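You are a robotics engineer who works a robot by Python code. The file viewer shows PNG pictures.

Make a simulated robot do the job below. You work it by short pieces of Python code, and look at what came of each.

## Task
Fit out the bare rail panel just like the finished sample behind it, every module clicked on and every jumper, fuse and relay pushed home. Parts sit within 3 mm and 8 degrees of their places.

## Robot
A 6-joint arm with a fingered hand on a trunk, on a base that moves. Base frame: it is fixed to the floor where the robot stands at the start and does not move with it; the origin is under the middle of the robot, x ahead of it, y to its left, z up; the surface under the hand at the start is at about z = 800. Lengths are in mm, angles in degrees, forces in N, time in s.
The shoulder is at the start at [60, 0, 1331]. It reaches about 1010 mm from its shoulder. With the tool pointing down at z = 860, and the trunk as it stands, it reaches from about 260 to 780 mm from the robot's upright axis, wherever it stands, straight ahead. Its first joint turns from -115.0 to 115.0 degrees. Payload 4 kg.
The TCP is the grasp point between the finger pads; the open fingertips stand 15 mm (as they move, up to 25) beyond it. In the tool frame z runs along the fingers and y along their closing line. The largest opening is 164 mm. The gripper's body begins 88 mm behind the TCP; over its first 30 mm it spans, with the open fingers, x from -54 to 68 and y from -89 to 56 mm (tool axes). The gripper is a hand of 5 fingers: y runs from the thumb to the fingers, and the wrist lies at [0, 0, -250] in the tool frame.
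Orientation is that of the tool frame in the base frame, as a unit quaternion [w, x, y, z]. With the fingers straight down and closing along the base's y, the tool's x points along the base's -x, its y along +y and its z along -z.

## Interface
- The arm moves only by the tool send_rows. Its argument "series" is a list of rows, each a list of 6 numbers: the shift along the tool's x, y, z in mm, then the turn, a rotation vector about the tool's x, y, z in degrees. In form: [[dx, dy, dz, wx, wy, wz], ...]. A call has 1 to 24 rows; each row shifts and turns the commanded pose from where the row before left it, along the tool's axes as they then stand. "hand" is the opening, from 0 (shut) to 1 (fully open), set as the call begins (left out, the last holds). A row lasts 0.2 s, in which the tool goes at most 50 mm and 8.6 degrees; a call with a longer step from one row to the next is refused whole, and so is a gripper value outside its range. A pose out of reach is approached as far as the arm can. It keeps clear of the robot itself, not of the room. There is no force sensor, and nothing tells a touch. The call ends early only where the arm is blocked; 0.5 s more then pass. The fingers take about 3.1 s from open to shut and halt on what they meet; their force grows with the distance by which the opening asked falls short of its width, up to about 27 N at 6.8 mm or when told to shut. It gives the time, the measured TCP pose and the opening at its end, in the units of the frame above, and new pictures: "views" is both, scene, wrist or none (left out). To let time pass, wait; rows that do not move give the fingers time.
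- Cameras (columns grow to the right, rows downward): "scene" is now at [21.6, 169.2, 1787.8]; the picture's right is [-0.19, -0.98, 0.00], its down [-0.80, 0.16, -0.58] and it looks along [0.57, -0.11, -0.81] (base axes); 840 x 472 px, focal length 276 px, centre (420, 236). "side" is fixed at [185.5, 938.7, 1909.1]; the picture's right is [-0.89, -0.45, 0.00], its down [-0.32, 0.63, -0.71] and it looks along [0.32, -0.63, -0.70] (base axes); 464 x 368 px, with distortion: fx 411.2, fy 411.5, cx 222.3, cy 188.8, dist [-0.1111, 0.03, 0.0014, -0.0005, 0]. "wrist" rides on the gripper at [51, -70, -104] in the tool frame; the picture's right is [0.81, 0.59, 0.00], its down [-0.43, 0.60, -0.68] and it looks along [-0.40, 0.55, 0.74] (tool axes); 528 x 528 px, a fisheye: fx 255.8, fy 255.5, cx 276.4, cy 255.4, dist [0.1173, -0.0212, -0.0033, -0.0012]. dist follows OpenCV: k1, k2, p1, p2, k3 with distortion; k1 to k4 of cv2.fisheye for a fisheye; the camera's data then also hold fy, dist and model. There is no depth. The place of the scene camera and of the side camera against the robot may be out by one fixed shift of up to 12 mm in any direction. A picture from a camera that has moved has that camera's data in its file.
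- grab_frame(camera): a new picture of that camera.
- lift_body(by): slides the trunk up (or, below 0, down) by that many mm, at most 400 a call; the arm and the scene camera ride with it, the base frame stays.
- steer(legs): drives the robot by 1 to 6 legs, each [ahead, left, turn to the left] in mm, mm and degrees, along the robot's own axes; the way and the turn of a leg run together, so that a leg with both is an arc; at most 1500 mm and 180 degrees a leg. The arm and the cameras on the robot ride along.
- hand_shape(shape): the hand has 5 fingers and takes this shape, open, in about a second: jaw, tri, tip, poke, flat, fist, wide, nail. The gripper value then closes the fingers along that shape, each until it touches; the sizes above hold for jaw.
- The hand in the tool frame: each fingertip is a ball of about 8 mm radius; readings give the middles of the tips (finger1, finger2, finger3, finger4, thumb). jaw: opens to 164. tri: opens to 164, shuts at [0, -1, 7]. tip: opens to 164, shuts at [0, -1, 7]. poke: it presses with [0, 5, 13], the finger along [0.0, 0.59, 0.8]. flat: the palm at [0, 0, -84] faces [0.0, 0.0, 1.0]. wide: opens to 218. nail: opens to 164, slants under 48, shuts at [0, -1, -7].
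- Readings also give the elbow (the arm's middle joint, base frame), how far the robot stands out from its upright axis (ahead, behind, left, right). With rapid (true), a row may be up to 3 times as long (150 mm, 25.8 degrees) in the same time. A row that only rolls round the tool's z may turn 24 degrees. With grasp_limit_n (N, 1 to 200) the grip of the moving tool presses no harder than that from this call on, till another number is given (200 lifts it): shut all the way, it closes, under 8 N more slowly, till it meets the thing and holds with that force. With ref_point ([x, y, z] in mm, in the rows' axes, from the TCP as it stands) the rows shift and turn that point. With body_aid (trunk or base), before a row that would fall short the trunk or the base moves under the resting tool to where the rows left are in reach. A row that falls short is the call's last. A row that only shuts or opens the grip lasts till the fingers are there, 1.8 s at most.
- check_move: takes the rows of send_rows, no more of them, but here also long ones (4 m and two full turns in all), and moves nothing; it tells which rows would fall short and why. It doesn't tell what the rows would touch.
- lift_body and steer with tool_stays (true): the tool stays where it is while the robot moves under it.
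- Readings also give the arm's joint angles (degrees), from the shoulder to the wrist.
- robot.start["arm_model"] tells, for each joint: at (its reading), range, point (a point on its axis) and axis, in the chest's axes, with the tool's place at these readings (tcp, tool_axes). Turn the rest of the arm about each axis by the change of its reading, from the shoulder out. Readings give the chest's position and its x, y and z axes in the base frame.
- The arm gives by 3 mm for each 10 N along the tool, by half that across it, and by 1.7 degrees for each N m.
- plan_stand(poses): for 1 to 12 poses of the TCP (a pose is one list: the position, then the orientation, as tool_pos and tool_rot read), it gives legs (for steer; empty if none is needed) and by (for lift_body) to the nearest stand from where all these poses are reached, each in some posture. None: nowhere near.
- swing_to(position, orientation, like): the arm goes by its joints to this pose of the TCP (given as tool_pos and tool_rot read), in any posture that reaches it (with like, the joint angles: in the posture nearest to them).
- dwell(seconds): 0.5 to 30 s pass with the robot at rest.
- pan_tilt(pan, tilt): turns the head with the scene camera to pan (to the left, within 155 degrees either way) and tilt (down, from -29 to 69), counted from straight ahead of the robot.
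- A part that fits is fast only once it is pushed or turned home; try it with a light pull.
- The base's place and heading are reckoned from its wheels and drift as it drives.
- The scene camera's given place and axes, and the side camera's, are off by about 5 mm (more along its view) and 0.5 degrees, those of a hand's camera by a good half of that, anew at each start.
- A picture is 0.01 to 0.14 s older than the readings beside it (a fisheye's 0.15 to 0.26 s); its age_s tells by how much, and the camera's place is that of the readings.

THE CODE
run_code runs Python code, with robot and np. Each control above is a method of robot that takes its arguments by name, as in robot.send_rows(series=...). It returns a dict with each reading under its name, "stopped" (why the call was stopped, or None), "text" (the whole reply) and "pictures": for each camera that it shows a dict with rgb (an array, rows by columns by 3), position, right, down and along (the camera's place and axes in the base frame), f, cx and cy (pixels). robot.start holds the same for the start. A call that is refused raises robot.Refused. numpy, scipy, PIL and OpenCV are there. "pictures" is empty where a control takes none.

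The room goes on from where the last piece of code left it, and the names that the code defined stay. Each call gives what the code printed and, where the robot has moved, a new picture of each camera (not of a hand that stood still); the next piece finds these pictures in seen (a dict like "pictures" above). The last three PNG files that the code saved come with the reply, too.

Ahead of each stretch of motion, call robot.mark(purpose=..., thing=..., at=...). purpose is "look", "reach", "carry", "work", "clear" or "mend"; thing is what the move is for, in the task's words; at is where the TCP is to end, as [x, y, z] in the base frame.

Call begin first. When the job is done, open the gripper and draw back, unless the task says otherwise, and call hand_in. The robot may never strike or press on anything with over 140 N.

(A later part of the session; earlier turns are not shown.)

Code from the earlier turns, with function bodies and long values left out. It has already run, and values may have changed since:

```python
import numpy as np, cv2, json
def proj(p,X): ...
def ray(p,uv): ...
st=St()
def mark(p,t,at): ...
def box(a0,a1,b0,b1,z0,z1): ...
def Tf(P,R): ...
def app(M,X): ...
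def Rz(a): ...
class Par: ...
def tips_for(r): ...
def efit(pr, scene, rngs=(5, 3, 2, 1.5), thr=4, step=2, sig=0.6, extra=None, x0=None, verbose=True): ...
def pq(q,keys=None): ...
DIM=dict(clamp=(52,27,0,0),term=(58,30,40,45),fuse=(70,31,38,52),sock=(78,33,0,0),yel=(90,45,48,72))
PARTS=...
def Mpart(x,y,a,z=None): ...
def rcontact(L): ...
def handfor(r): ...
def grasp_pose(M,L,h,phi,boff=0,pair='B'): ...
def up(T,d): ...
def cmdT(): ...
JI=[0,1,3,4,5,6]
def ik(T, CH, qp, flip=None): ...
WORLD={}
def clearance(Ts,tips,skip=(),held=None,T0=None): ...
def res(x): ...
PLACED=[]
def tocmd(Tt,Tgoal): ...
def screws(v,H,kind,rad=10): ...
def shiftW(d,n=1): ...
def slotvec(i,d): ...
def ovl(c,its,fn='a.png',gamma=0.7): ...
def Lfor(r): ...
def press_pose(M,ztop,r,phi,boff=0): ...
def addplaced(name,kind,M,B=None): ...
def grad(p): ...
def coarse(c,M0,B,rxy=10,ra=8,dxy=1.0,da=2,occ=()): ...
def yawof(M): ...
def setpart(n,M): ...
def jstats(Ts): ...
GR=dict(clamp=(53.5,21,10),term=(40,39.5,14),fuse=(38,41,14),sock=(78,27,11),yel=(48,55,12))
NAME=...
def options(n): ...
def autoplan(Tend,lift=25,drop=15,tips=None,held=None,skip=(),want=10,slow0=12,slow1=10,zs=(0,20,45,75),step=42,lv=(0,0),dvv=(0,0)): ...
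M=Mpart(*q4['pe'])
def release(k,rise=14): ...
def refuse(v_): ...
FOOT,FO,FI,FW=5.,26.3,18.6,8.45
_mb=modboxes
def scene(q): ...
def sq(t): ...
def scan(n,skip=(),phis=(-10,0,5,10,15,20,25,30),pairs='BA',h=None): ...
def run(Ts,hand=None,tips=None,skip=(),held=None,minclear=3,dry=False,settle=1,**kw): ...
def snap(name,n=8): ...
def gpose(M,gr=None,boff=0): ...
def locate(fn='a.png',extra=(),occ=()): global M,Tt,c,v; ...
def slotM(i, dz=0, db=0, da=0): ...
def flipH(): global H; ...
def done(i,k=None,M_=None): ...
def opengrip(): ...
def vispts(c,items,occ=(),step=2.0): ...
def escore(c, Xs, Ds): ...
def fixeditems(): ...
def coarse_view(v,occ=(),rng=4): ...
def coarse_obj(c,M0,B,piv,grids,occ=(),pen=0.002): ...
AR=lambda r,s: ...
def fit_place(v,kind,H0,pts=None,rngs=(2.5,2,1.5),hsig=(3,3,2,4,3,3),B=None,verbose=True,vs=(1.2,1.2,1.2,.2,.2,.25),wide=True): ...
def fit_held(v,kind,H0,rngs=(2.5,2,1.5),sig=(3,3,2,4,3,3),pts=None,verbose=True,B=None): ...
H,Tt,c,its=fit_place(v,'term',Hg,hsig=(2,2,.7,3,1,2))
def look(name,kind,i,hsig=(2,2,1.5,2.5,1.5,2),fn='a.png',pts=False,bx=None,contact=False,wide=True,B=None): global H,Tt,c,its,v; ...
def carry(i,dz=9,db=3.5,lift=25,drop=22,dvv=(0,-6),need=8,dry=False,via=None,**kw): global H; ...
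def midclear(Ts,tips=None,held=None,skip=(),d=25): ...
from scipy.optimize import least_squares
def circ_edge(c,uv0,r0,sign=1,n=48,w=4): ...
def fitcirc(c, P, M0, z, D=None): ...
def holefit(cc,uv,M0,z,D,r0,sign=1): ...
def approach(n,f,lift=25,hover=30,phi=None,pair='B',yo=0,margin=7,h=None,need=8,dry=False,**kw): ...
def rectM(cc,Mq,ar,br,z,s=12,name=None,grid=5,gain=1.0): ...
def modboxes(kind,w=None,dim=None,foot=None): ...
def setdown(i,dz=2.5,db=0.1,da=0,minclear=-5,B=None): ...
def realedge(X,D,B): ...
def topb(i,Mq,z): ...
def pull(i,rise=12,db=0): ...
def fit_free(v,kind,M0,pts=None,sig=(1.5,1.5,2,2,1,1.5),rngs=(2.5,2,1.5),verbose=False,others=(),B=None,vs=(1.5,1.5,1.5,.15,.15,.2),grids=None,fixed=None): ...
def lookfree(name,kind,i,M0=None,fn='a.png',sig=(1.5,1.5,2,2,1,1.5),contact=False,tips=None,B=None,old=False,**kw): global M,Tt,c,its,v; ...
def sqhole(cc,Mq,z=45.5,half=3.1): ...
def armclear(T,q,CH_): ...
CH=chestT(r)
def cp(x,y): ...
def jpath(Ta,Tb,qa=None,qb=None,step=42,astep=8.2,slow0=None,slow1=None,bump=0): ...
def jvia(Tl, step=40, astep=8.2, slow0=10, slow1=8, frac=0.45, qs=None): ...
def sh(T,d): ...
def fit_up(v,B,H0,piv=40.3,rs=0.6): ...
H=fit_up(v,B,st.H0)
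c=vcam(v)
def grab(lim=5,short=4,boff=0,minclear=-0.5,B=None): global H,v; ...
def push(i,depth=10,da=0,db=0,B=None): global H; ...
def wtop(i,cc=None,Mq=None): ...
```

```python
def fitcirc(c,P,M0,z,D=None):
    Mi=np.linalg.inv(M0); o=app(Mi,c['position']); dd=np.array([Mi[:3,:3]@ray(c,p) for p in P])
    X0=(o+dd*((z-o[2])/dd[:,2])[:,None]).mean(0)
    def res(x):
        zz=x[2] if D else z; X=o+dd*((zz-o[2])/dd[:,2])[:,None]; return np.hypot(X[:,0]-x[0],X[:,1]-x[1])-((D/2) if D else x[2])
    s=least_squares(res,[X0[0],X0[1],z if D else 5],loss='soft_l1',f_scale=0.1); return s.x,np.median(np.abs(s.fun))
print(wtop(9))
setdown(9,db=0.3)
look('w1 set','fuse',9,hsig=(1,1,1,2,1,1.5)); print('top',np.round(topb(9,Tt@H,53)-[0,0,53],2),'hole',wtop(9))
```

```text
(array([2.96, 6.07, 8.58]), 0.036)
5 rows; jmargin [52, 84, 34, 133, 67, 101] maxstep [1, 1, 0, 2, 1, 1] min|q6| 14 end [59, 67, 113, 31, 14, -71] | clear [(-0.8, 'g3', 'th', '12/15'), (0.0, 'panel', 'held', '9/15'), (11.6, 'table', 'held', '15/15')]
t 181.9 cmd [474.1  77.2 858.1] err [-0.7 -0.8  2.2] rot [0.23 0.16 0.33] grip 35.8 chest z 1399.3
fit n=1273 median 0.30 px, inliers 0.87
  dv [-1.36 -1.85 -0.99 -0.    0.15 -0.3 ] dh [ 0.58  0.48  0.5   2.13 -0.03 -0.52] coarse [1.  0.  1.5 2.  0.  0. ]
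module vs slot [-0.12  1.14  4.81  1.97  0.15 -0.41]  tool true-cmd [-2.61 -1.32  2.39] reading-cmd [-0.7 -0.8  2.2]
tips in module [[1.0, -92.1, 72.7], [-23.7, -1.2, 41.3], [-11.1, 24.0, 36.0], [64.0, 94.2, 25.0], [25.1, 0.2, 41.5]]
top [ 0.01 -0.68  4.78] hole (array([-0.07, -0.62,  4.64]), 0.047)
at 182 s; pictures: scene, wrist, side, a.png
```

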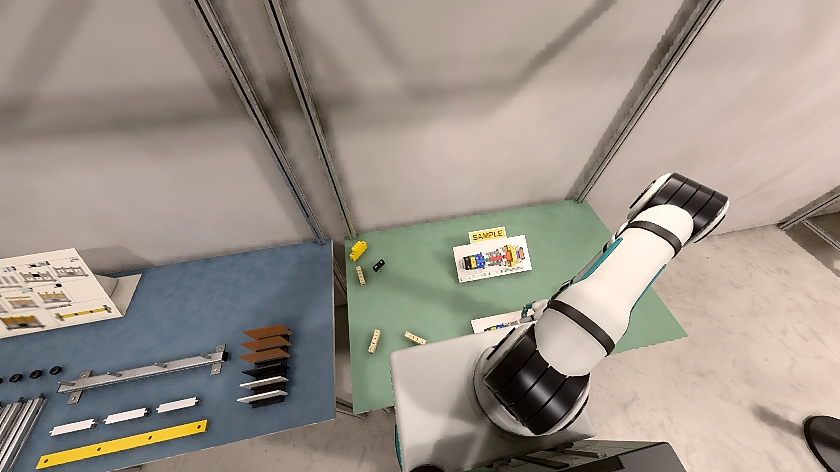

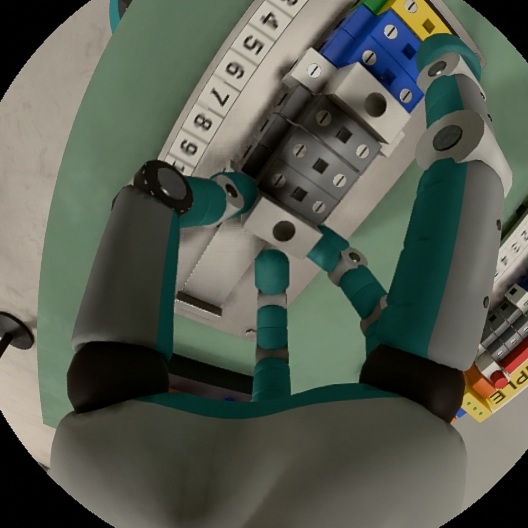

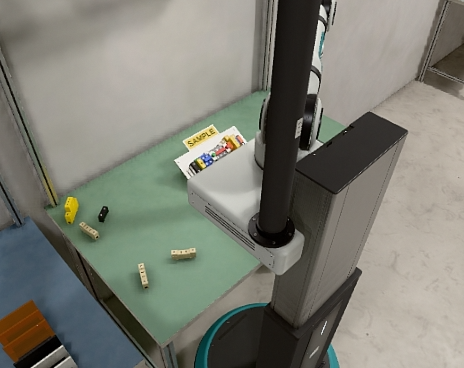

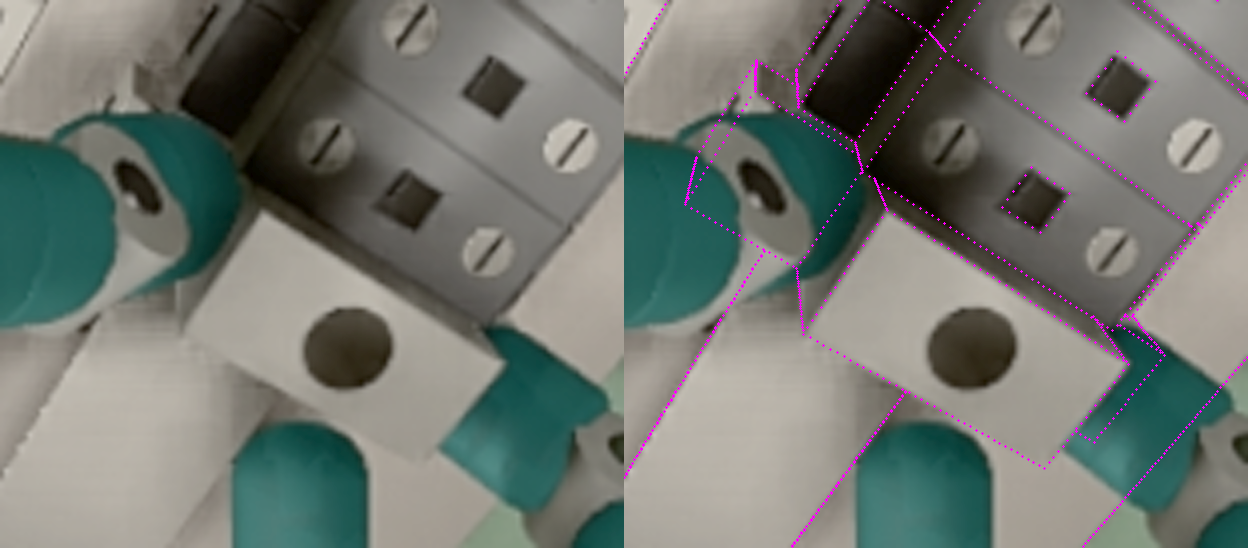

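```python
push(9,11.5,db=0.4); print(wtop(9))
```

```text
5 rows; jmargin [53, 85, 35, 132, 67, 100] maxstep [0, 1, 1, 2, 0, 1] min|q6| 13 end [59, 69, 111, 32, 13, -72] | clear [(-0.6, 'g3', 'th', '1/15'), (6.5, 'b2', 'f1', '15/15'), (6.9, 'b1', 'f1', '15/15')]
t 183.2 cmd [474.1  76.8 846.6] err [-0.2 -0.4  9.1] rot [0.31 0.08 0.32] grip 37.6 chest z 1399.5
[[94.1, -30.1, 2.6], [15.0, 21.4, 5.4], [-11.8, 17.8, 5.6], [-97.2, -31.2, 3.3], [0.1, -24.6, 5.4]]
fit n=1371 median 0.30 px, inliers 0.87
module vs slot [-0.2   0.51 -0.11 -0.19  0.27 -0.06] true-cmd [-2.83 -1.29  8.25] dv [-1.43 -1.44  0.59 -0.04  0.07 -0.28]
tips in slot [[1.1, -88.3, 64.7], [-23.9, -0.3, 41.2], [-12.3, 23.4, 35.4], [60.4, 88.5, 22.1], [24.5, -0.2, 41.0]]
top [ 0.04  0.69 -0.11]
(array([-0.13,  0.79, -0.44]), 0.055)
at 183 s; pictures: scene, wrist, side, b.png
```

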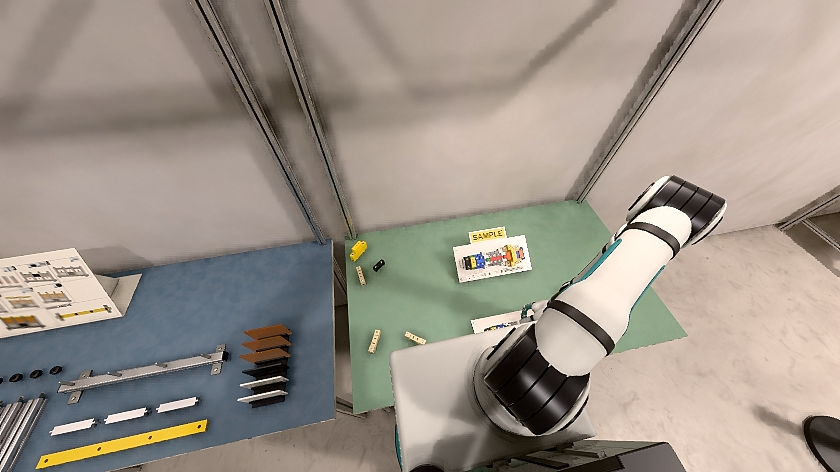

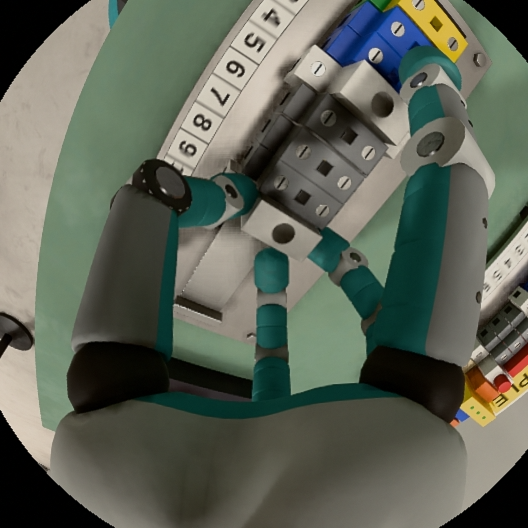

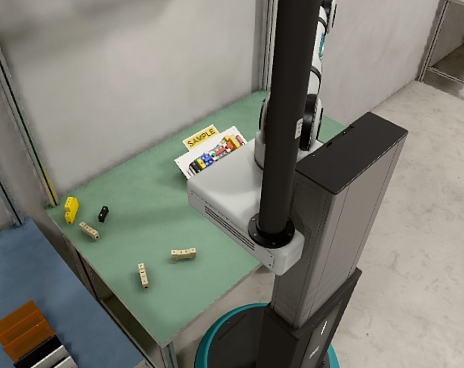

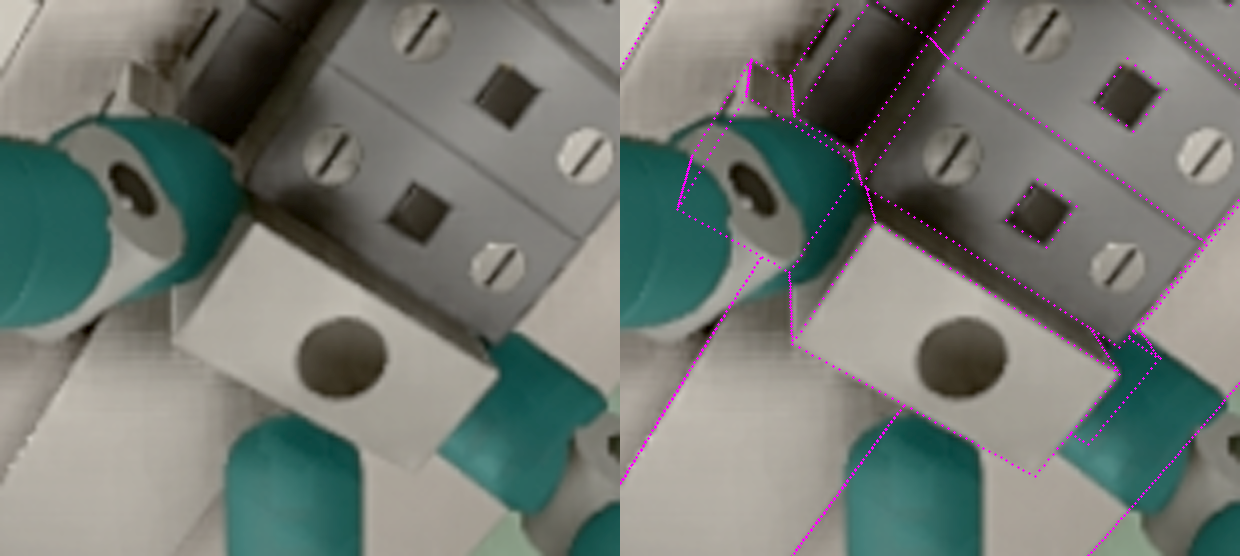

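```python
pull(9,15,db=-0.5); print(wtop(9,Mq=M))
```

```text
3 rows; jmargin [53, 84, 34, 133, 67, 100] maxstep [0, 1, 1, 2, 1, 1] min|q6| 13 end [59, 66, 113, 31, 14, -71] | clear [(-0.7, 'g3', 'th', '6/9'), (2.3, 'w2', 'f1', '1/9'), (4.4, 'b2', 'f1', '1/9')]
t 184.2 cmd [474.1  77.3 861.6] err [ 0.2  0.4 -0.4] rot [-0.02  0.08  0.32] grip 35.4 chest z 1399.0
fit n=1267 median 0.30 px, inliers 0.89
module vs slot [-0.14  0.61 -0.07  0.89 -0.08 -0.27] true-cmd [-2.83 -0.84 -2.1 ] dv [-2.23 -1.67  1.79  0.02  0.2  -0.23]
tips in slot [[1.1, -89.3, 69.2], [-22.9, -1.0, 45.1], [-12.3, 22.5, 40.0], [60.4, 87.6, 26.8], [24.9, -1.1, 45.0]]
top [-0.21 -0.21 -0.08]
(array([-0.12, -0.25,  0.21]), 0.04)
at 184 s; pictures: scene, wrist, side, a.png
```

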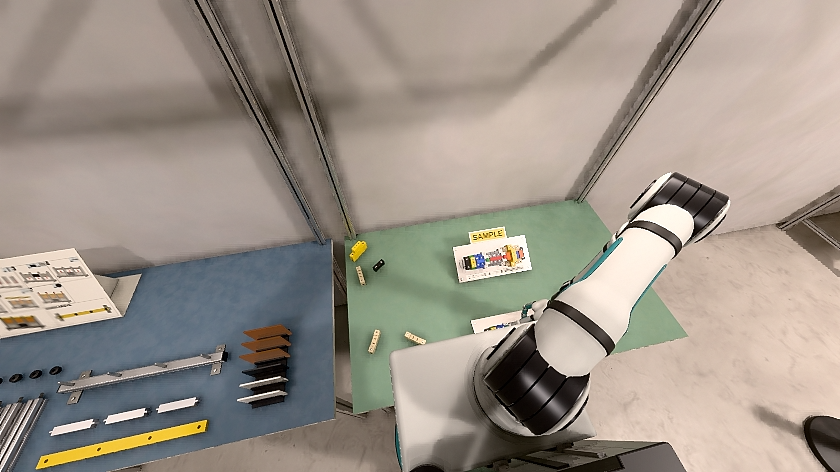

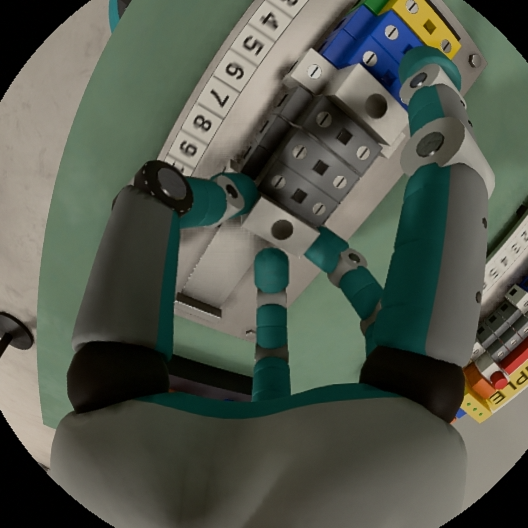

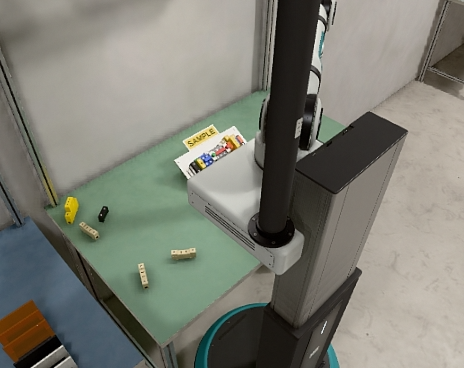

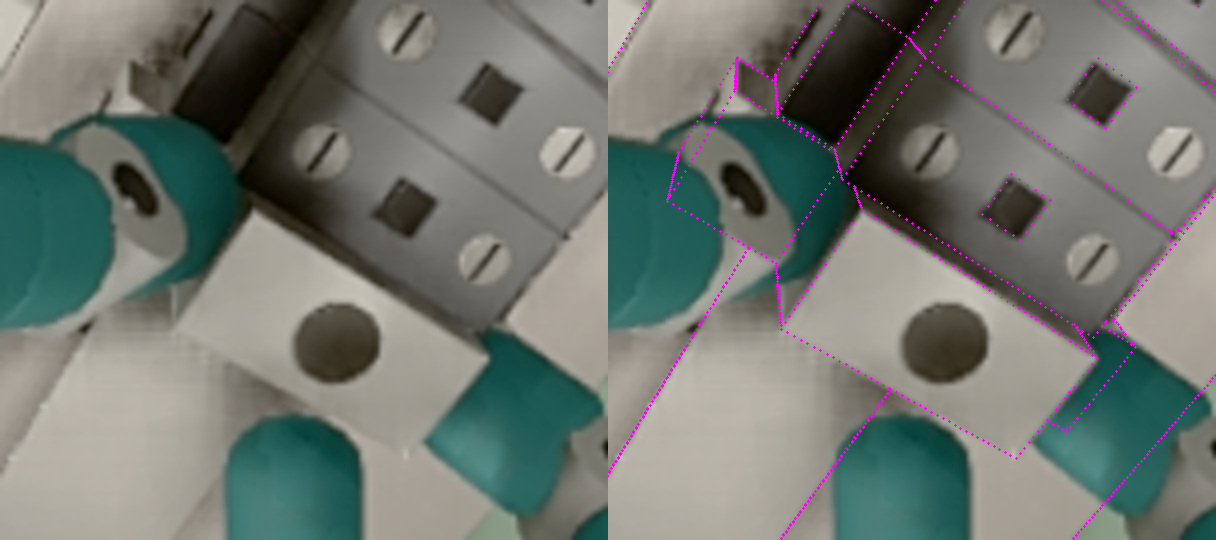

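```python
addplaced('w1','fuse',slotM(9,db=0.0))
print(DIM,GR)
WORLD['fy']=(slotM(11),modboxes('yel')); WORLD['fr']=(slotM(10),[box(-16,16,-8,8,30,65)])
for i in(10,12,13):
  skip=('fy','fr') if i==10 else ()
  for h in(25,28):
    for phi in(8,12,16,20):
        Mq=slotM(i)@Tf([0,0,0],Rz(180)); Tg=grasp_pose(Mq,78,h,-phi,pair='A'); t=tips_for(rcontact(78)-1); t2=sq(t); t2[2]=t2[2]*[.88,.88,1]
        Tp=grasp_pose(Mpart(600,500,0),78,h,-phi,pair='A')
        print(i,h,phi,'open',[x[:3] for x in clearance([up(Tg,2.7)],tips_for(rcontact(78)+5),skip)[:2]],'sq',[x[:3] for x in clearance([up(Tg,2.7)],t2,skip)[:3]],'pick',clearance([Tp],t2)[0][:3])
print(np.round(app(np.linalg.inv(slotM(13))@Tg,t2),1))
WORLD.pop('fy'); WORLD.pop('fr');
```

```text
{'clamp': (54, 27.4, 0, 0), 'term': (57.9, 31.5, 40.3, 45.5), 'fuse': (70.7, 30.8, 36.4, 53.0), 'sock': (78, 33, 0, 0), 'yel': (88.5, 45.3, 48.3, 71.0)} {'clamp': (53.5, 21, 10), 'term': (40.3, 40.3, 14), 'fuse': (36.4, 40.3, 14), 'sock': (78, 27, 11), 'yel': (48.3, 55, 12)}
10 25 8 open [(-1.4, 'w2', 'f1'), (6.1, 'b2', 'f1')] sq [(-8.1, 'g2', 'f1'), (-6.9, 'w2', 'f1'), (6.4, 'w1', 'f2')] pick (-0.9, 's2', 'th')
10 25 12 open [(5.5, 'w2', 'f1'), (9.8, 'panel', 'f3')] sq [(-5.9, 'g2', 'f1'), (-5.7, 'w2', 'f1'), (6.0, 'panel', 'f4')] pick (-0.5, 's2', 'th')
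10 25 16 open [(6.2, 'panel', 'f3'), (10.2, 'w1', 'f2')] sq [(-4.1, 'w2', 'f1'), (-0.5, 'g2', 'f1'), (-0.4, 'panel', 'f4')] pick (-5.9, 'table', 'f4')
10 25 20 open [(1.4, 'panel', 'f4'), (8.4, 'table', 'f4')] sq [(-6.7, 'panel', 'f4'), (-0.0, 'w2', 'f1'), (0.4, 'table', 'f4')] pick (-8.1, 'table', 'f4')
10 28 8 open [(1.6, 'w2', 'f1'), (9.1, 'b2', 'f1')] sq [(-8.0, 'g2', 'f1'), (-6.9, 'w2', 'f1'), (6.4, 'w1', 'f2')] pick (0.2, 's2', 'th')
10 28 12 open [(8.5, 'w2', 'f1'), (10.2, 'w1', 'f2')] sq [(-5.7, 'w2', 'f1'), (-2.9, 'g2', 'f1'), (6.4, 'w1', 'f2')] pick (0.5, 's2', 'th')
10 28 16 open [(9.2, 'panel', 'f3'), (10.2, 'w1', 'f2')] sq [(-3.1, 'w2', 'f1'), (2.5, 'g2', 'f1'), (2.6, 'panel', 'f4')] pick (-2.9, 'table', 'f4')
10 28 20 open [(4.4, 'panel', 'f4'), (10.2, 'w1', 'f2')] sq [(-3.7, 'panel', 'f4'), (2.2, 'w2', 'f1'), (3.4, 'table', 'f4')] pick (-8.0, 'table', 'f4')
12 25 8 open [(2.8, 'fy', 'f2'), (5.5, 'panel', 'f3')] sq [(-8.1, 'g3', 'f1'), (-7.6, 'g1', 'f1'), (-0.8, 'panel', 'f3')] pick (-0.9, 's2', 'th')
12 25 12 open [(2.8, 'fy', 'f2'), (4.6, 'panel', 'f3')] sq [(-5.9, 'g3', 'f1'), (-5.4, 'g1', 'f1'), (-2.8, 'panel', 'f3')] pick (-0.5, 's2', 'th')
12 25 16 open [(2.8, 'fy', 'f2'), (4.3, 'panel', 'f3')] sq [(-3.1, 'panel', 'f3'), (-0.5, 'g3', 'f1'), (0.2, 'g1', 'f1')] pick (-5.9, 'table', 'f4')
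12 25 20 open [(2.2, 'panel', 'f3'), (2.9, 'fy', 'f2')] sq [(-3.1, 'panel', 'f3'), (0.4, 'table', 'f4'), (1.8, 'fy', 'f2')] pick (-8.1, 'table', 'f4')
12 28 8 open [(2.8, 'fy', 'f2'), (6.7, 'panel', 'f3')] sq [(-8.0, 'g3', 'f1'), (-7.6, 'g1', 'f1'), (1.6, 'panel', 'f3')] pick (0.2, 's2', 'th')
12 28 12 open [(2.8, 'fy', 'f2'), (5.0, 'panel', 'f3')] sq [(-2.9, 'g3', 'f1'), (-2.7, 'g1', 'f1'), (-1.1, 'panel', 'f3')] pick (0.5, 's2', 'th')
12 28 16 open [(2.8, 'fy', 'f2'), (4.3, 'panel', 'f3')] sq [(-2.9, 'panel', 'f3'), (1.8, 'fy', 'f2'), (2.5, 'g3', 'f1')] pick (-2.9, 'table', 'f4')
12 28 20 open [(2.9, 'fy', 'f2'), (4.0, 'panel', 'f3')] sq [(-3.1, 'panel', 'f3'), (1.8, 'fy', 'f2'), (3.4, 'table', 'f4')] pick (-8.0, 'table', 'f4')
13 25 8 open [(6.1, 'g1', 'f1'), (6.1, 'g3', 'f1')] sq [(-8.2, 'w1', 'f1'), (-7.0, 'g3', 'f1'), (-3.0, 'fr', 'f1')] pick (-0.9, 's2', 'th')
13 25 12 open [(10.2, 'panel', 'f3'), (12.9, 'w1', 'f1')] sq [(-8.1, 'w1', 'f1'), (-5.0, 'g3', 'f1'), (-2.5, 'fr', 'f1')] pick (-0.5, 's2', 'th')
13 25 16 open [(6.2, 'panel', 'f3'), (13.2, 'table', 'f3')] sq [(-8.0, 'w1', 'f1'), (-2.3, 'fr', 'f1'), (0.4, 'g3', 'f1')] pick (-5.9, 'table', 'f4')
13 25 20 open [(2.2, 'panel', 'f3'), (8.4, 'table', 'f4')] sq [(-2.6, 'w1', 'f1'), (-1.6, 'fr', 'f1'), (0.4, 'table', 'f4')] pick (-8.1, 'table', 'f4')
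13 28 8 open [(9.1, 'g1', 'f1'), (9.1, 'g3', 'f1')] sq [(-8.1, 'w1', 'f1'), (-7.0, 'g3', 'f1'), (-1.3, 'fr', 'f1')] pick (0.2, 's2', 'th')
13 28 12 open [(13.2, 'panel', 'f3'), (15.0, 'w1', 'f1')] sq [(-8.0, 'w1', 'f1'), (-2.5, 'g3', 'f1'), (-1.0, 'fr', 'f1')] pick (0.5, 's2', 'th')
13 28 16 open [(9.2, 'panel', 'f3'), (16.2, 'table', 'f3')] sq [(-5.0, 'w1', 'f1'), (-0.5, 'fr', 'f1'), (3.2, 'g3', 'f1')] pick (-2.9, 'table', 'f4')
13 28 20 open [(5.2, 'panel', 'f3'), (11.4, 'table', 'f4')] sq [(0.2, 'fr', 'f1'), (0.4, 'w1', 'f1'), (3.4, 'table', 'f4')] pick (-8.0, 'table', 'f4')
[[  0.  -75.5  58.7]
 [-46.1   0.3  27.9]
 [-25.   46.8  11. ]
 [ 56.9  88.9  -1.2]
 [ 46.1   0.3  27.9]]
at 184 s; pictures: none, as the robot has not moved
```

```python
def sqt(L,pair,s):
    r=rcontact(L); t=tips_for(r-1); t[[0,3]]=t[[0,3]]*[1-.18*s,1-.18*s,0]+[0,0,-11.3+14.8*s]; j=2 if pair=='A' else 1; t[j,:2]*=(r-4-4*s)/(r-1); return t
Fl=Tf([0,0,0],Rz(180))
def test(i,L,hs,phis,pair,future=()):
    for j,k in future: WORLD['f%d'%j]=(slotM(j),modboxes(k))
    for h in hs:
        for phi in phis:
            Tg=grasp_pose(slotM(i)@Fl,L,h,-phi,pair=pair); Tp=grasp_pose(Mpart(700,400,0),L,h,-phi,pair=pair); o=[]
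            for t in (tips_for(rcontact(L)+5),sqt(L,pair,.5),sqt(L,pair,1)): o.append(clearance([up(Tg,3.5)],t)[0][:3])
            print(i,pair,h,phi,o,'pick',[clearance([Tp],sqt(L,pair,s))[0][0] for s in(.5,1)])
    for j,k in future: WORLD.pop('f%d'%j)
test(10,78,(28,),(12,14,16),'A'); test(10,78,(28,),(6,10,14,18),'B')
test(14,53.5,(21,),(-4,0,4,8),'B',[(10,'sock')])
test(13,78,(28,),(10,13,16),'B',[(10,'sock'),(14,'clamp')])
test(12,78,(28,),(10,13,16),'B',[(10,'sock'),(14,'clamp'),(13,'sock')])
print(WORLD['panel'][1])
```

```text
10 A 28 12 [(9.3, 'w2', 'f1'), (-0.2, 'w2', 'f1'), (-5.7, 'w2', 'f1')] pick [8.9, 3.5]
10 A 28 14 [(10.2, 'w1', 'f2'), (2.9, 'w2', 'f1'), (-4.7, 'w2', 'f1')] pick [5.4, 0.3]
10 A 28 16 [(9.7, 'panel', 'f3'), (5.9, 'w2', 'f1'), (-2.5, 'w2', 'f1')] pick [1.8, -2.9]
10 B 28 6 [(-1.1, 'g1', 'f2'), (-2.7, 'g1', 'f2'), (-3.8, 'g1', 'f2')] pick [20.0, 14.5]
10 B 28 10 [(2.7, 'g1', 'f2'), (-2.6, 'g1', 'f2'), (-3.8, 'g1', 'f2')] pick [14.2, 8.8]
10 B 28 14 [(3.8, 'g1', 'f2'), (-3.4, 'panel', 'f4'), (-5.4, 'panel', 'f4')] pick [7.8, 3.2]
10 B 28 18 [(4.1, 'panel', 'f4'), (-6.7, 'panel', 'f4'), (-4.1, 'panel', 'f4')] pick [1.4, -2.3]
14 B 21 -4 [(2.4, 'f10', 'f2'), (7.9, 'f10', 'f2'), (8.1, 'f10', 'f1')] pick [10.5, 9.7]
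14 B 21 0 [(5.1, 'f10', 'f2'), (11.1, 'f10', 'f2'), (9.5, 'f10', 'f1')] pick [13.0, 13.0]
14 B 21 4 [(7.3, 'f10', 'f2'), (11.5, 'panel', 'f3'), (10.9, 'f10', 'f1')] pick [13.0, 10.0]
14 B 21 8 [(5.9, 'tray', 'f4'), (11.6, 'panel', 'f3'), (11.6, 'panel', 'f3')] pick [9.9, 4.1]
13 B 28 10 [(0.8, 'f10', 'f2'), (-0.7, 'f10', 'f2'), (-1.0, 'f10', 'f2')] pick [14.2, 8.8]
13 B 28 13 [(3.8, 'f10', 'f2'), (1.8, 'f10', 'f2'), (1.5, 'f10', 'f2')] pick [9.4, 4.6]
13 B 28 16 [(6.8, 'f10', 'f2'), (4.4, 'f10', 'f2'), (3.9, 'f10', 'f2')] pick [4.6, 0.4]
12 B 28 10 [(3.0, 'w1', 'f2'), (-0.7, 'w1', 'f2'), (-1.9, 'w1', 'f2')] pick [14.2, 8.8]
12 B 28 13 [(5.0, 'g3', 'f2'), (-0.7, 'w1', 'f2'), (-1.9, 'w1', 'f2')] pick [9.4, 4.6]
12 B 28 16 [(5.6, 'g3', 'f2'), (-0.7, 'w1', 'f2'), (-1.9, 'w1', 'f2')] pick [4.6, 0.4]
[array([[ -74.85796371, -160.05514072,   -7.03674303],
       [  74.85796371,  160.05514072,    0.        ]]), array([[ -17.59279106, -145.35942163,    7.50408936],
       [  17.59279106,  145.35942163,    7.70408936]]), array([[-20.19083068, 127.38178347,   7.70408936],
       [ 20.19083068, 134.48918254,  18.23587905]]), array([[ -20.19083068, -134.48918254,    7.70408936],
       [  20.19083068, -127.38178347,   18.23587905]])]
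at 184 s; pictures: none, as the robot has not moved
```

```python
qn=np.array(st.r['joint angles'])
def posts(n,L,h,phi,pair):
    k,x,y,a=PARTS[n]
    for f in(0,180):
        Tg=grasp_pose(Mpart(x,y,a+f),L,h,-phi,pair=pair); q=ik(Tg,CH,qn)
        if q is None: print(n,pair,f,'unreachable'); continue
        print(n,pair,f,np.round(q[JI]).astype(int).tolist(),'sum',round(q[0]+q[4]+q[6]),[x[:3] for x in clearance([up(Tg,d) for d in(40,20,0)],tips_for(rcontact(L)+6),skip=(n,))[:2]],armclear(up(Tg,35),None,CH))
for n in('s1','s2','s3'):
    for pair in 'AB': posts(n,78,28,14,pair)
posts('k2',53.5,21,3,'B')
for i,L,h,phi,pair in((10,78,28,15,'A'),(14,53.5,21,3,'B'),(13,78,28,14,'B'),(12,78,28,13,'B')):
    Tg=grasp_pose(slotM(i)@Fl,L,h,-phi,pair=pair); q=ik(Tg,CH,qn); print(i,np.round(q[JI]).astype(int).tolist(),round(q[0]+q[4]+q[6]))
```

```text
s1 A 0 [-43, 71, 118, -13, -23, 99] sum 43 [(5.5, 'table', 'f3'), (18.4, 's2', 'f3')] (96, 72)
s1 A 180 [-50, 74, 96, -9, 25, -79] sum -137 [(5.5, 'table', 'f3'), (49.6, 's2', 'f1')] (207, 125)
s1 B 0 [-45, 70, 116, -15, -19, 66] sum 7 [(12.4, 'table', 'f4'), (34.4, 's2', 'f4')] (109, 83)
s1 B 180 [-49, 71, 102, -11, 21, -113] sum -173 [(13.6, 'table', 'f4'), (32.1, 's2', 'f1')] (180, 115)
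s2 A 0 [-17, 71, 118, 92, 11, -112] sum -37 [(5.5, 'table', 'f3'), (69.3, 's1', 'f2')] (165, 146)
s2 A 180 [-45, 73, 126, 35, -25, 156] sum 146 [(5.5, 'table', 'f3'), (38.6, 's1', 'f4')] (55, 29)
s2 B 0 [-21, 70, 121, 106, 12, -159] sum -74 [(12.4, 'table', 'f4'), (72.9, 's1', 'f3')] (140, 124)
s2 B 180 [-39, 71, 126, 34, -25, 114] sum 110 [(12.4, 'table', 'f4'), (62.9, 's1', 'th')] (70, 51)
s3 A 0 [-23, 85, 63, 26, 33, 5] sum 9 [(0.3, 'k2', 'f3'), (5.5, 'table', 'f3')] (408, 203)
s3 A 180 [-37, 92, 47, -17, 48, -126] sum -180 [(5.5, 'table', 'f3'), (23.6, 'y', 'th')] (410, 148)
s3 B 0 [-26, 84, 62, 26, 33, -27] sum -27 [(12.4, 'table', 'f4'), (12.9, 'k2', 'f4')] (403, 198)
s3 B 180 [-34, 88, 53, -19, 45, -163] sum -216 [(19.6, 'table', 'f3'), (22.4, 'y', 'th')] (405, 165)
k2 B 0 [-22, 87, 57, 1, 33, 55] sum 34 [(4.8, 'y', 'f1'), (12.9, 'table', 'f3')] (430, 199)
k2 B 180 [-22, 88, 55, -1, 40, -123] sum -146 [(-6.9, 'y', 'f4'), (12.9, 'table', 'f3')] (434, 197)
10 [62, 71, 105, 22, 19, -66] 18
14 [61, 69, 107, 13, 6, -92] -18
13 [63, 70, 103, 18, 21, -99] -18
12 [62, 69, 107, 22, 17, -101] -18
at 184 s; pictures: none, as the robot has not moved
```

```python
def approach(n,f,lift=(4,0,30),hover=32,phi=14,pair='A',yo=0,margin=6,h=None,L=None,need=10,dry=False,vias=None,pre=(0,0,18),qs=None):
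    k,x,y,a=PARTS[n]; st.Mobj=Mpart(x,y,a+f); L=GR[k][0] if L is None else L; st.gr=(L,GR[k][1] if h is None else h,phi); st.pair=pair; st.yo=yo; Tg=gpose(st.Mobj); ro=rcontact(L)+margin; st.obj=n; st.ro=ro
    rmax=max(ro,-st.r['fingertips'][4][1]); Te=up(Tg,hover)
    Ts=jvia([cmdT(),sh(cmdT(),lift),*(vias or []),sh(Te,pre),Te],slow0=12,slow1=12,step=42); mc=midclear(Ts,tips_for(rmax)); print('mid',mc[:2],'arm',min(min(armclear(T,None,CH)) for T in Ts))
    if not dry: assert mc[0][0]>=need,'mid clearance'; mark('reach',NAME[n[0]],Tg[:3,3])
    return run(Ts,hand=handfor(ro),tips=tips_for(rmax),minclear=0,dry=dry)
r=opengrip()
approach('s2',0,lift=(4,0,45),hover=36,phi=14,pair='A',h=28,pre=(10,-25,25),dry=True)
```

```text
mid [(23.9, 'w1', 'f4', '19/82'), (28.4, 'w2', 'th', '16/82')] arm 77
13 rows; jmargin [53, 77, 23, 80, 66, 67] maxstep [8, 4, 3, 9, 1, 6] min|q6| 11 end [-17, 65, 123, 84, 11, -105] | clear [(19.9, 'w1', 'th', '1/39'), (23.1, 'g3', 'th', '1/39'), (26.3, 's2', 'f2', '39/39')]
at 186 s; pictures: scene, wrist, side
```

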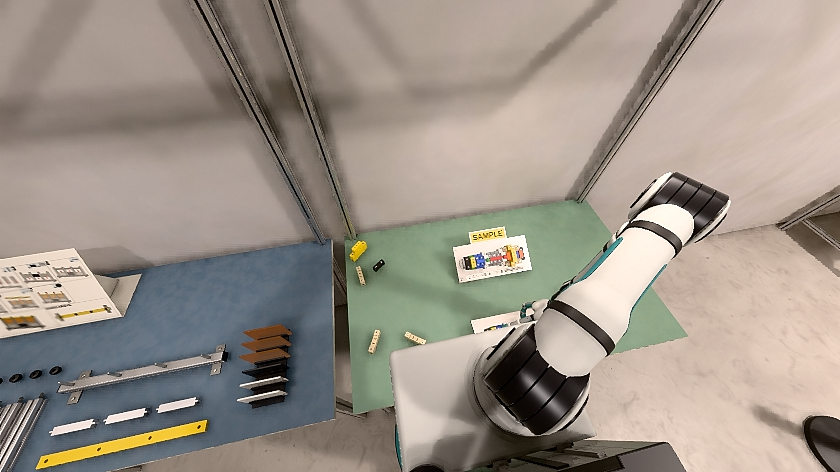

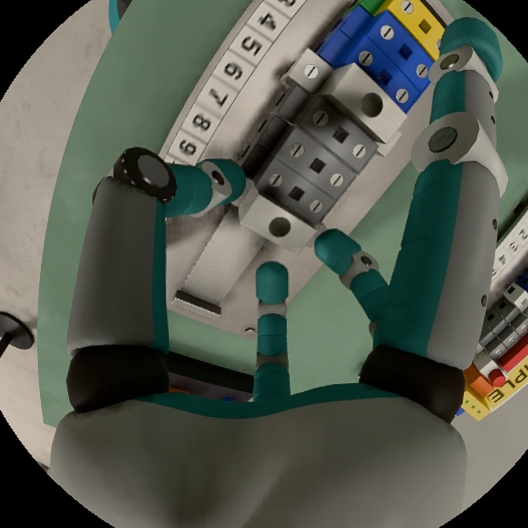

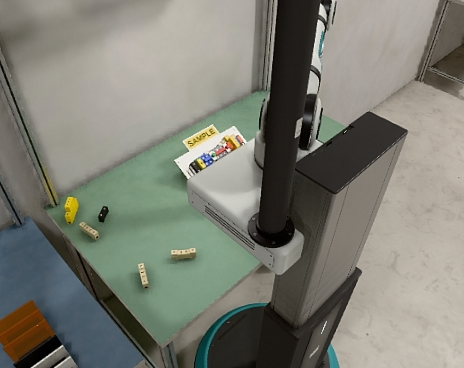

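```python
approach('s2',0,lift=(4,0,45),hover=36,phi=14,pair='A',h=28,pre=(10,-25,25))
locate(); rectM(c,M,(-50,50),(-22,22),33,8,'b.png',grid=5);
```

```text
mid [(23.9, 'w1', 'f4', '19/82'), (28.4, 'w2', 'th', '16/82')] arm 77
13 rows; jmargin [53, 77, 23, 80, 66, 67] maxstep [8, 4, 3, 9, 1, 6] min|q6| 11 end [-17, 65, 123, 84, 11, -105] | clear [(19.9, 'w1', 'th', '1/39'), (23.1, 'g3', 'th', '1/39'), (26.3, 's2', 'f2', '39/39')]
t 189.5 cmd [535.3 478.9 867. ] err [-1.2  0.3  0.1] rot [0.15 0.01 0.17] grip 95.2 chest z 1399.3
vs cmd: reading [ 0.91 -0.82  0.22 -0.04  0.12 -0.19] cam [ 2.31 -1.13 -0.69 -0.01  0.13 -0.23]
fit n=205 median 0.21 px, inliers 0.78
vs expected [ 1.19  1.93  0.49  0.    0.   -0.88] z 0.49
at 190 s; pictures: scene, wrist, side, a.png, b.png
```

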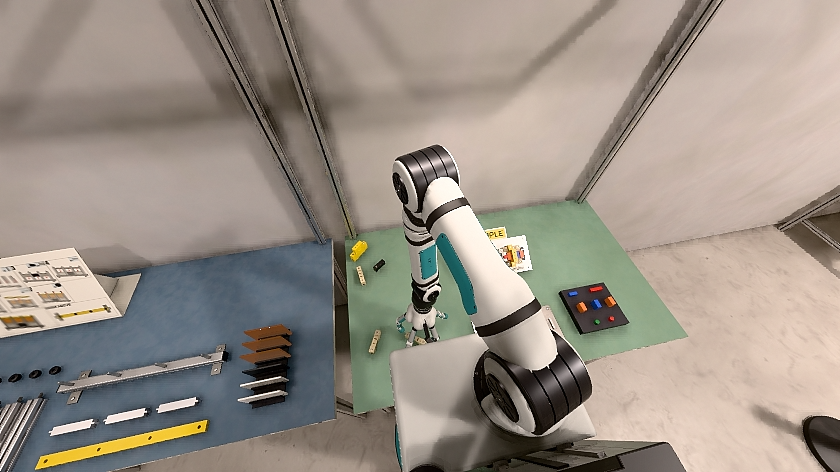

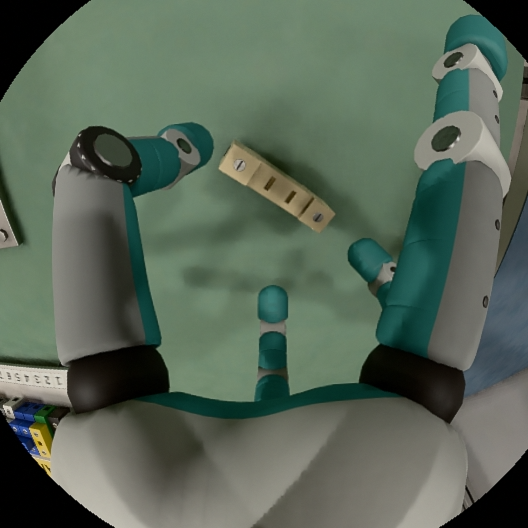

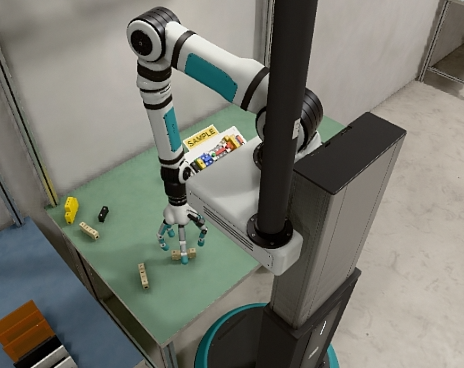

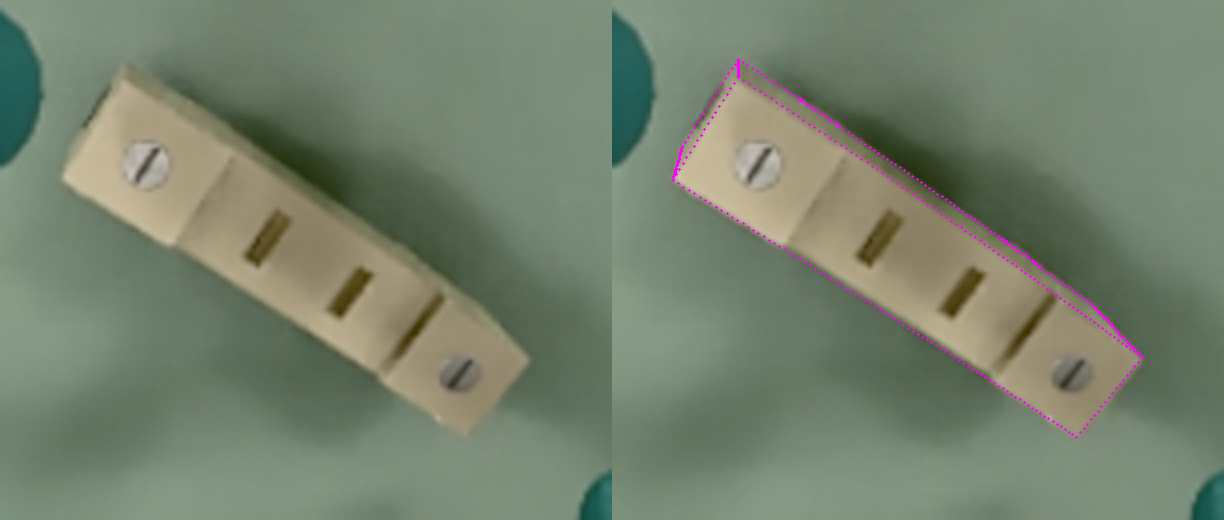

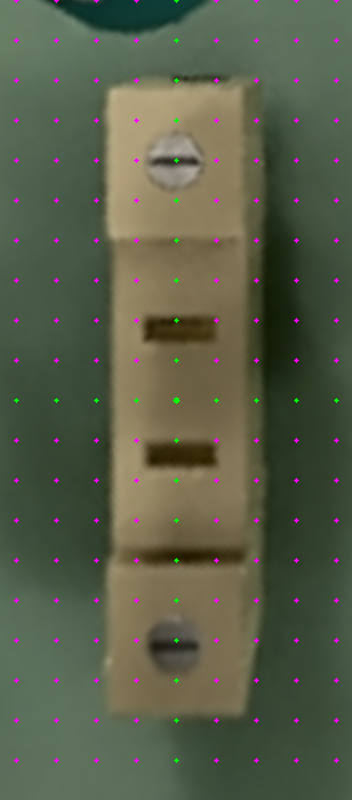

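```python
def sockB(L=78,He=33,Hm=29,As=20.2,sa=8,sl=3.2,sw=9,w=8.7):
    return [box(-L/2,L/2,-w,w,FOOT,Hm),box(-FO,-FI,-FW,FW,0,FOOT),box(FI,FO,-FW,FW,0,FOOT),box(-sa-sl/2,-sa+sl/2,-sw/2,sw/2,Hm,Hm+.03),box(sa-sl/2,sa+sl/2,-sw/2,sw/2,Hm,Hm+.03),box(-L/2,-As,-w,w,Hm,He),box(As,L/2,-w,w,Hm,He)]
pr=Par(); pr.add('m',np.zeros(3),3); pr.add('z',0,0.5); pr.add('d',np.array([78,33,29,20.2,8,3.2,9.]),np.array([3,3,3,2,1,1,1.])); M0=M.copy()
Mq=lambda q:M0@Tf([q['m'][0],q['m'][1],q['z']-0.49],Rz(q['m'][2]))
q=efit(pr,lambda q:[(c,[(Mq(q),sockB(*q['d']))],[])],(3,2,1.5,1.2),thr=2,step=1); pq(q); ovl(c,[(Mq(q),sockB(*q['d']))],'a.png')
```

```text
fit n=509 median 0.16 px, inliers 0.96
   m [ 0.15 -0.16  0.03] +- [0.11 0.05 0.06]
   z -0.54 +- 0.46
   d [78.75 33.72 30.   20.36  8.05  3.08  9.07] +- [0.23 0.43 0.42 0.07 0.07 0.13 0.24]
at 190 s; pictures: a.png
```

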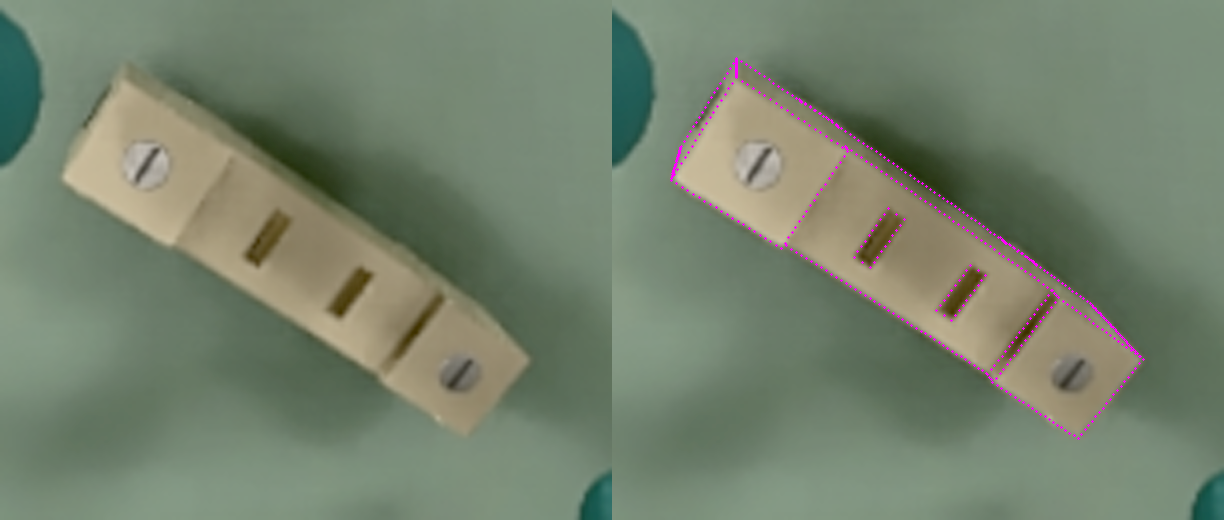

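```python
SOCK=(78.6,33.6,29.8,20.3,8,3.1,9)
def modboxes(kind,w=None,dim=None,foot=None):
    if kind=='sock': return sockB(*SOCK)
    if kind=='clamp' and w is None: w=8.45
    B=_mb(kind,w,dim,foot)
    if kind=='term': B.append(box(-3.1,3.1,-3.1,3.1,45.5,45.53))
    return B
GR['sock']=(78.6,28,14); st.gr=(78.6,28,14); M=Mq(q); WORLD['s2']=(M,modboxes('sock'))
grab(lim=2.5,boff=-0.3)
```

```text
to grasp [-7.7  3.8 35.5 -0.2 -0.   1. ]
3 rows; jmargin [95, 84, 26, 71, 70, 60] maxstep [0, 3, 3, 3, 0, 3] min|q6| 11 end [-17, 71, 118, 93, 11, -112] | clear [(5.2, 's2', 'f2', '7/9'), (5.3, 'table', 'f3', '9/9'), (68.5, 's1', 'f2', '9/9')]
t 190.5 cmd [535.8 480.1 830.5] err [-0.1  1.  -0.4] rot [0.04 0.03 0.22] grip 95.2 chest z 1399.3
grip 78.1 [[104.1, -34.8, -3.4], [27.2, 39.1, 7.1], [-27.1, 37.1, 6.4], [-103.8, -34.5, -4.2], [0.5, -46.8, 6.0]]
fit n=302 median 0.20 px, inliers 0.95
  dh [ 1.65  0.11 -0.81  0.58 -0.58  0.05]
tips in module [[2.2, -89.1, 60.8], [-43.9, 1.8, 27.8], [-25.1, 51.6, 16.8], [66.8, 103.4, 16.3], [46.0, 0.9, 30.1]]
at 192 s; pictures: scene, wrist, side, b.png
```

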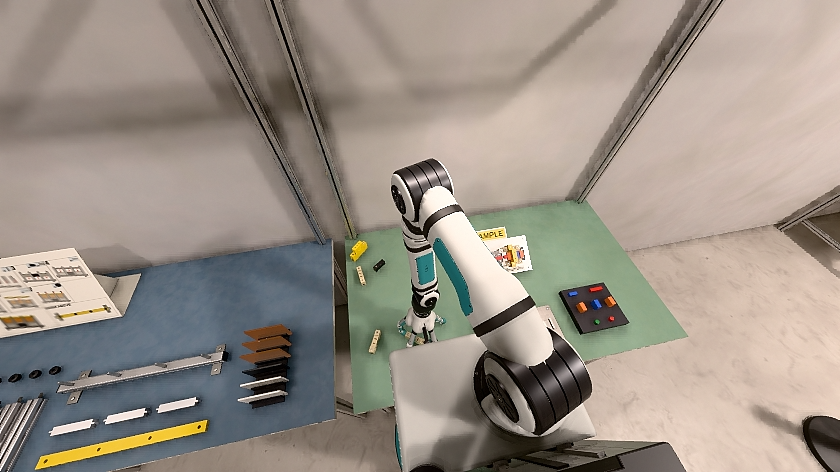

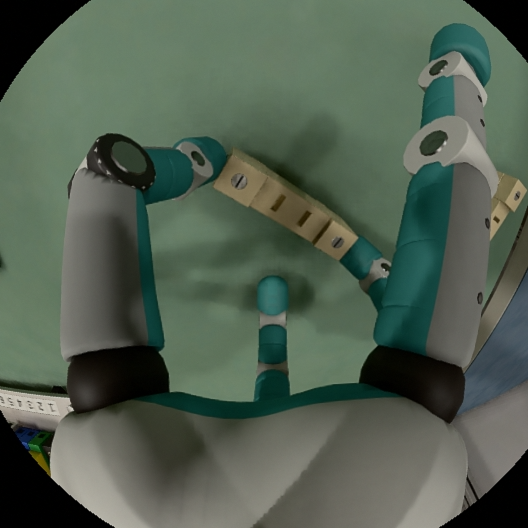

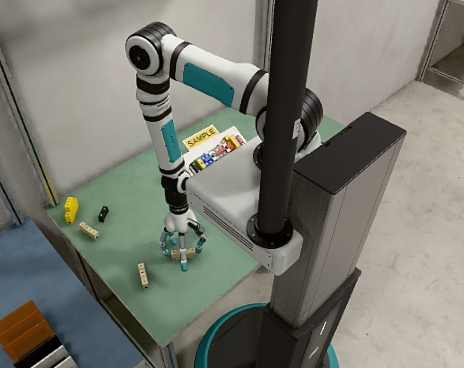

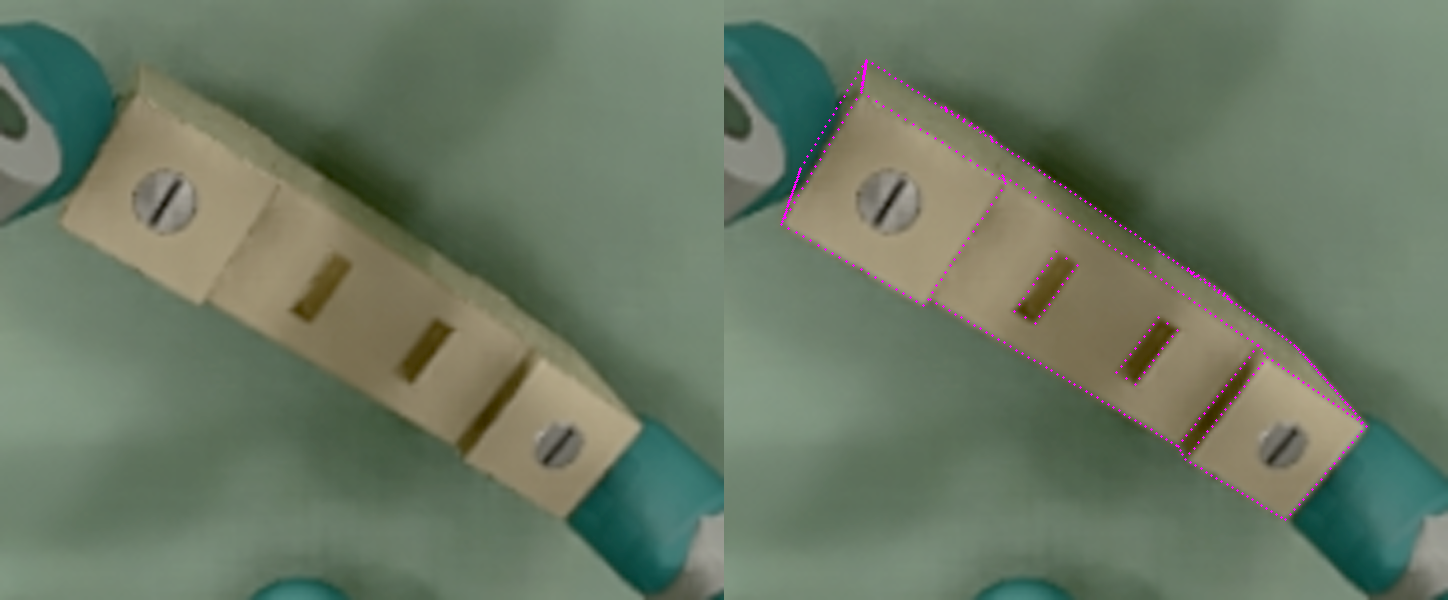

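```python
def carry(i,dz=9,db=3.5,lift=(0,0,60),pre=(15,-12,70),vias=(),need=10,dry=False,B=None,Mt=None,minclear=0,name=None):
    n=st.obj; WORLD.pop(n,None); B=modboxes(PARTS[n][0]) if B is None else B; Hi=np.linalg.inv(H); Mt=slotM(i) if Mt is None else Mt
    Te=Mt@Tf([0,db,dz],np.eye(3))@Hi
    Ts=jvia([cmdT(),sh(cmdT(),lift),*vias,sh(Te,pre),Te],slow0=10,slow1=7,step=38); mc=midclear(Ts,held=(H,B)); print('mid',mc[:2],'arm',min(min(armclear(T,None,CH)) for T in Ts))
    if not dry: assert mc[0][0]>=need,'mid clearance'; mark('carry',name or NAME[n[0]],(Mt@Hi)[:3,3])
    r=run(Ts,held=(H,B),minclear=minclear,dry=dry)
    if r: print(r['fingertips'])
carry(10,lift=(0,0,55),pre=(25,-15,75),dry=True); carry(10,lift=(0,0,70),pre=(15,-20,80),dry=True); carry(10,lift=(0,0,40),pre=(70,-15,50),dry=True)
```

```text
mid [(13.4, 'w1', 'held', '120/121'), (30.4, 'g3', 'held', '116/121')] arm 91
19 rows; jmargin [51, 76, 24, 74, 58, 63] maxstep [7, 4, 3, 8, 2, 7] min|q6| 11 end [61, 69, 107, 20, 18, -63] | clear [(2.5, 'table', 'held', '1/57'), (4.1, 'w1', 'held', '57/57'), (4.2, 'panel', 'held', '57/57')]
mid [(20.2, 'w1', 'held', '115/115'), (36.6, 'g3', 'held', '114/115')] arm 91
19 rows; jmargin [51, 75, 22, 74, 58, 63] maxstep [7, 5, 3, 10, 3, 8] min|q6| 11 end [61, 69, 107, 20, 18, -63] | clear [(2.7, 'table', 'held', '1/57'), (4.1, 'w1', 'held', '57/57'), (4.2, 'panel', 'held', '57/57')]
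mid [(7.2, 'w1', 'held', '117/127'), (15.7, 'sample', 'f3', '55/127')] arm 91
19 rows; jmargin [51, 81, 25, 74, 57, 63] maxstep [6, 4, 2, 7, 3, 6] min|q6| 11 end [61, 69, 107, 20, 18, -63] | clear [(2.5, 'table', 'held', '1/57'), (4.1, 'w1', 'held', '57/57'), (4.2, 'panel', 'held', '57/57')]
at 192 s; pictures: scene, wrist, side
```

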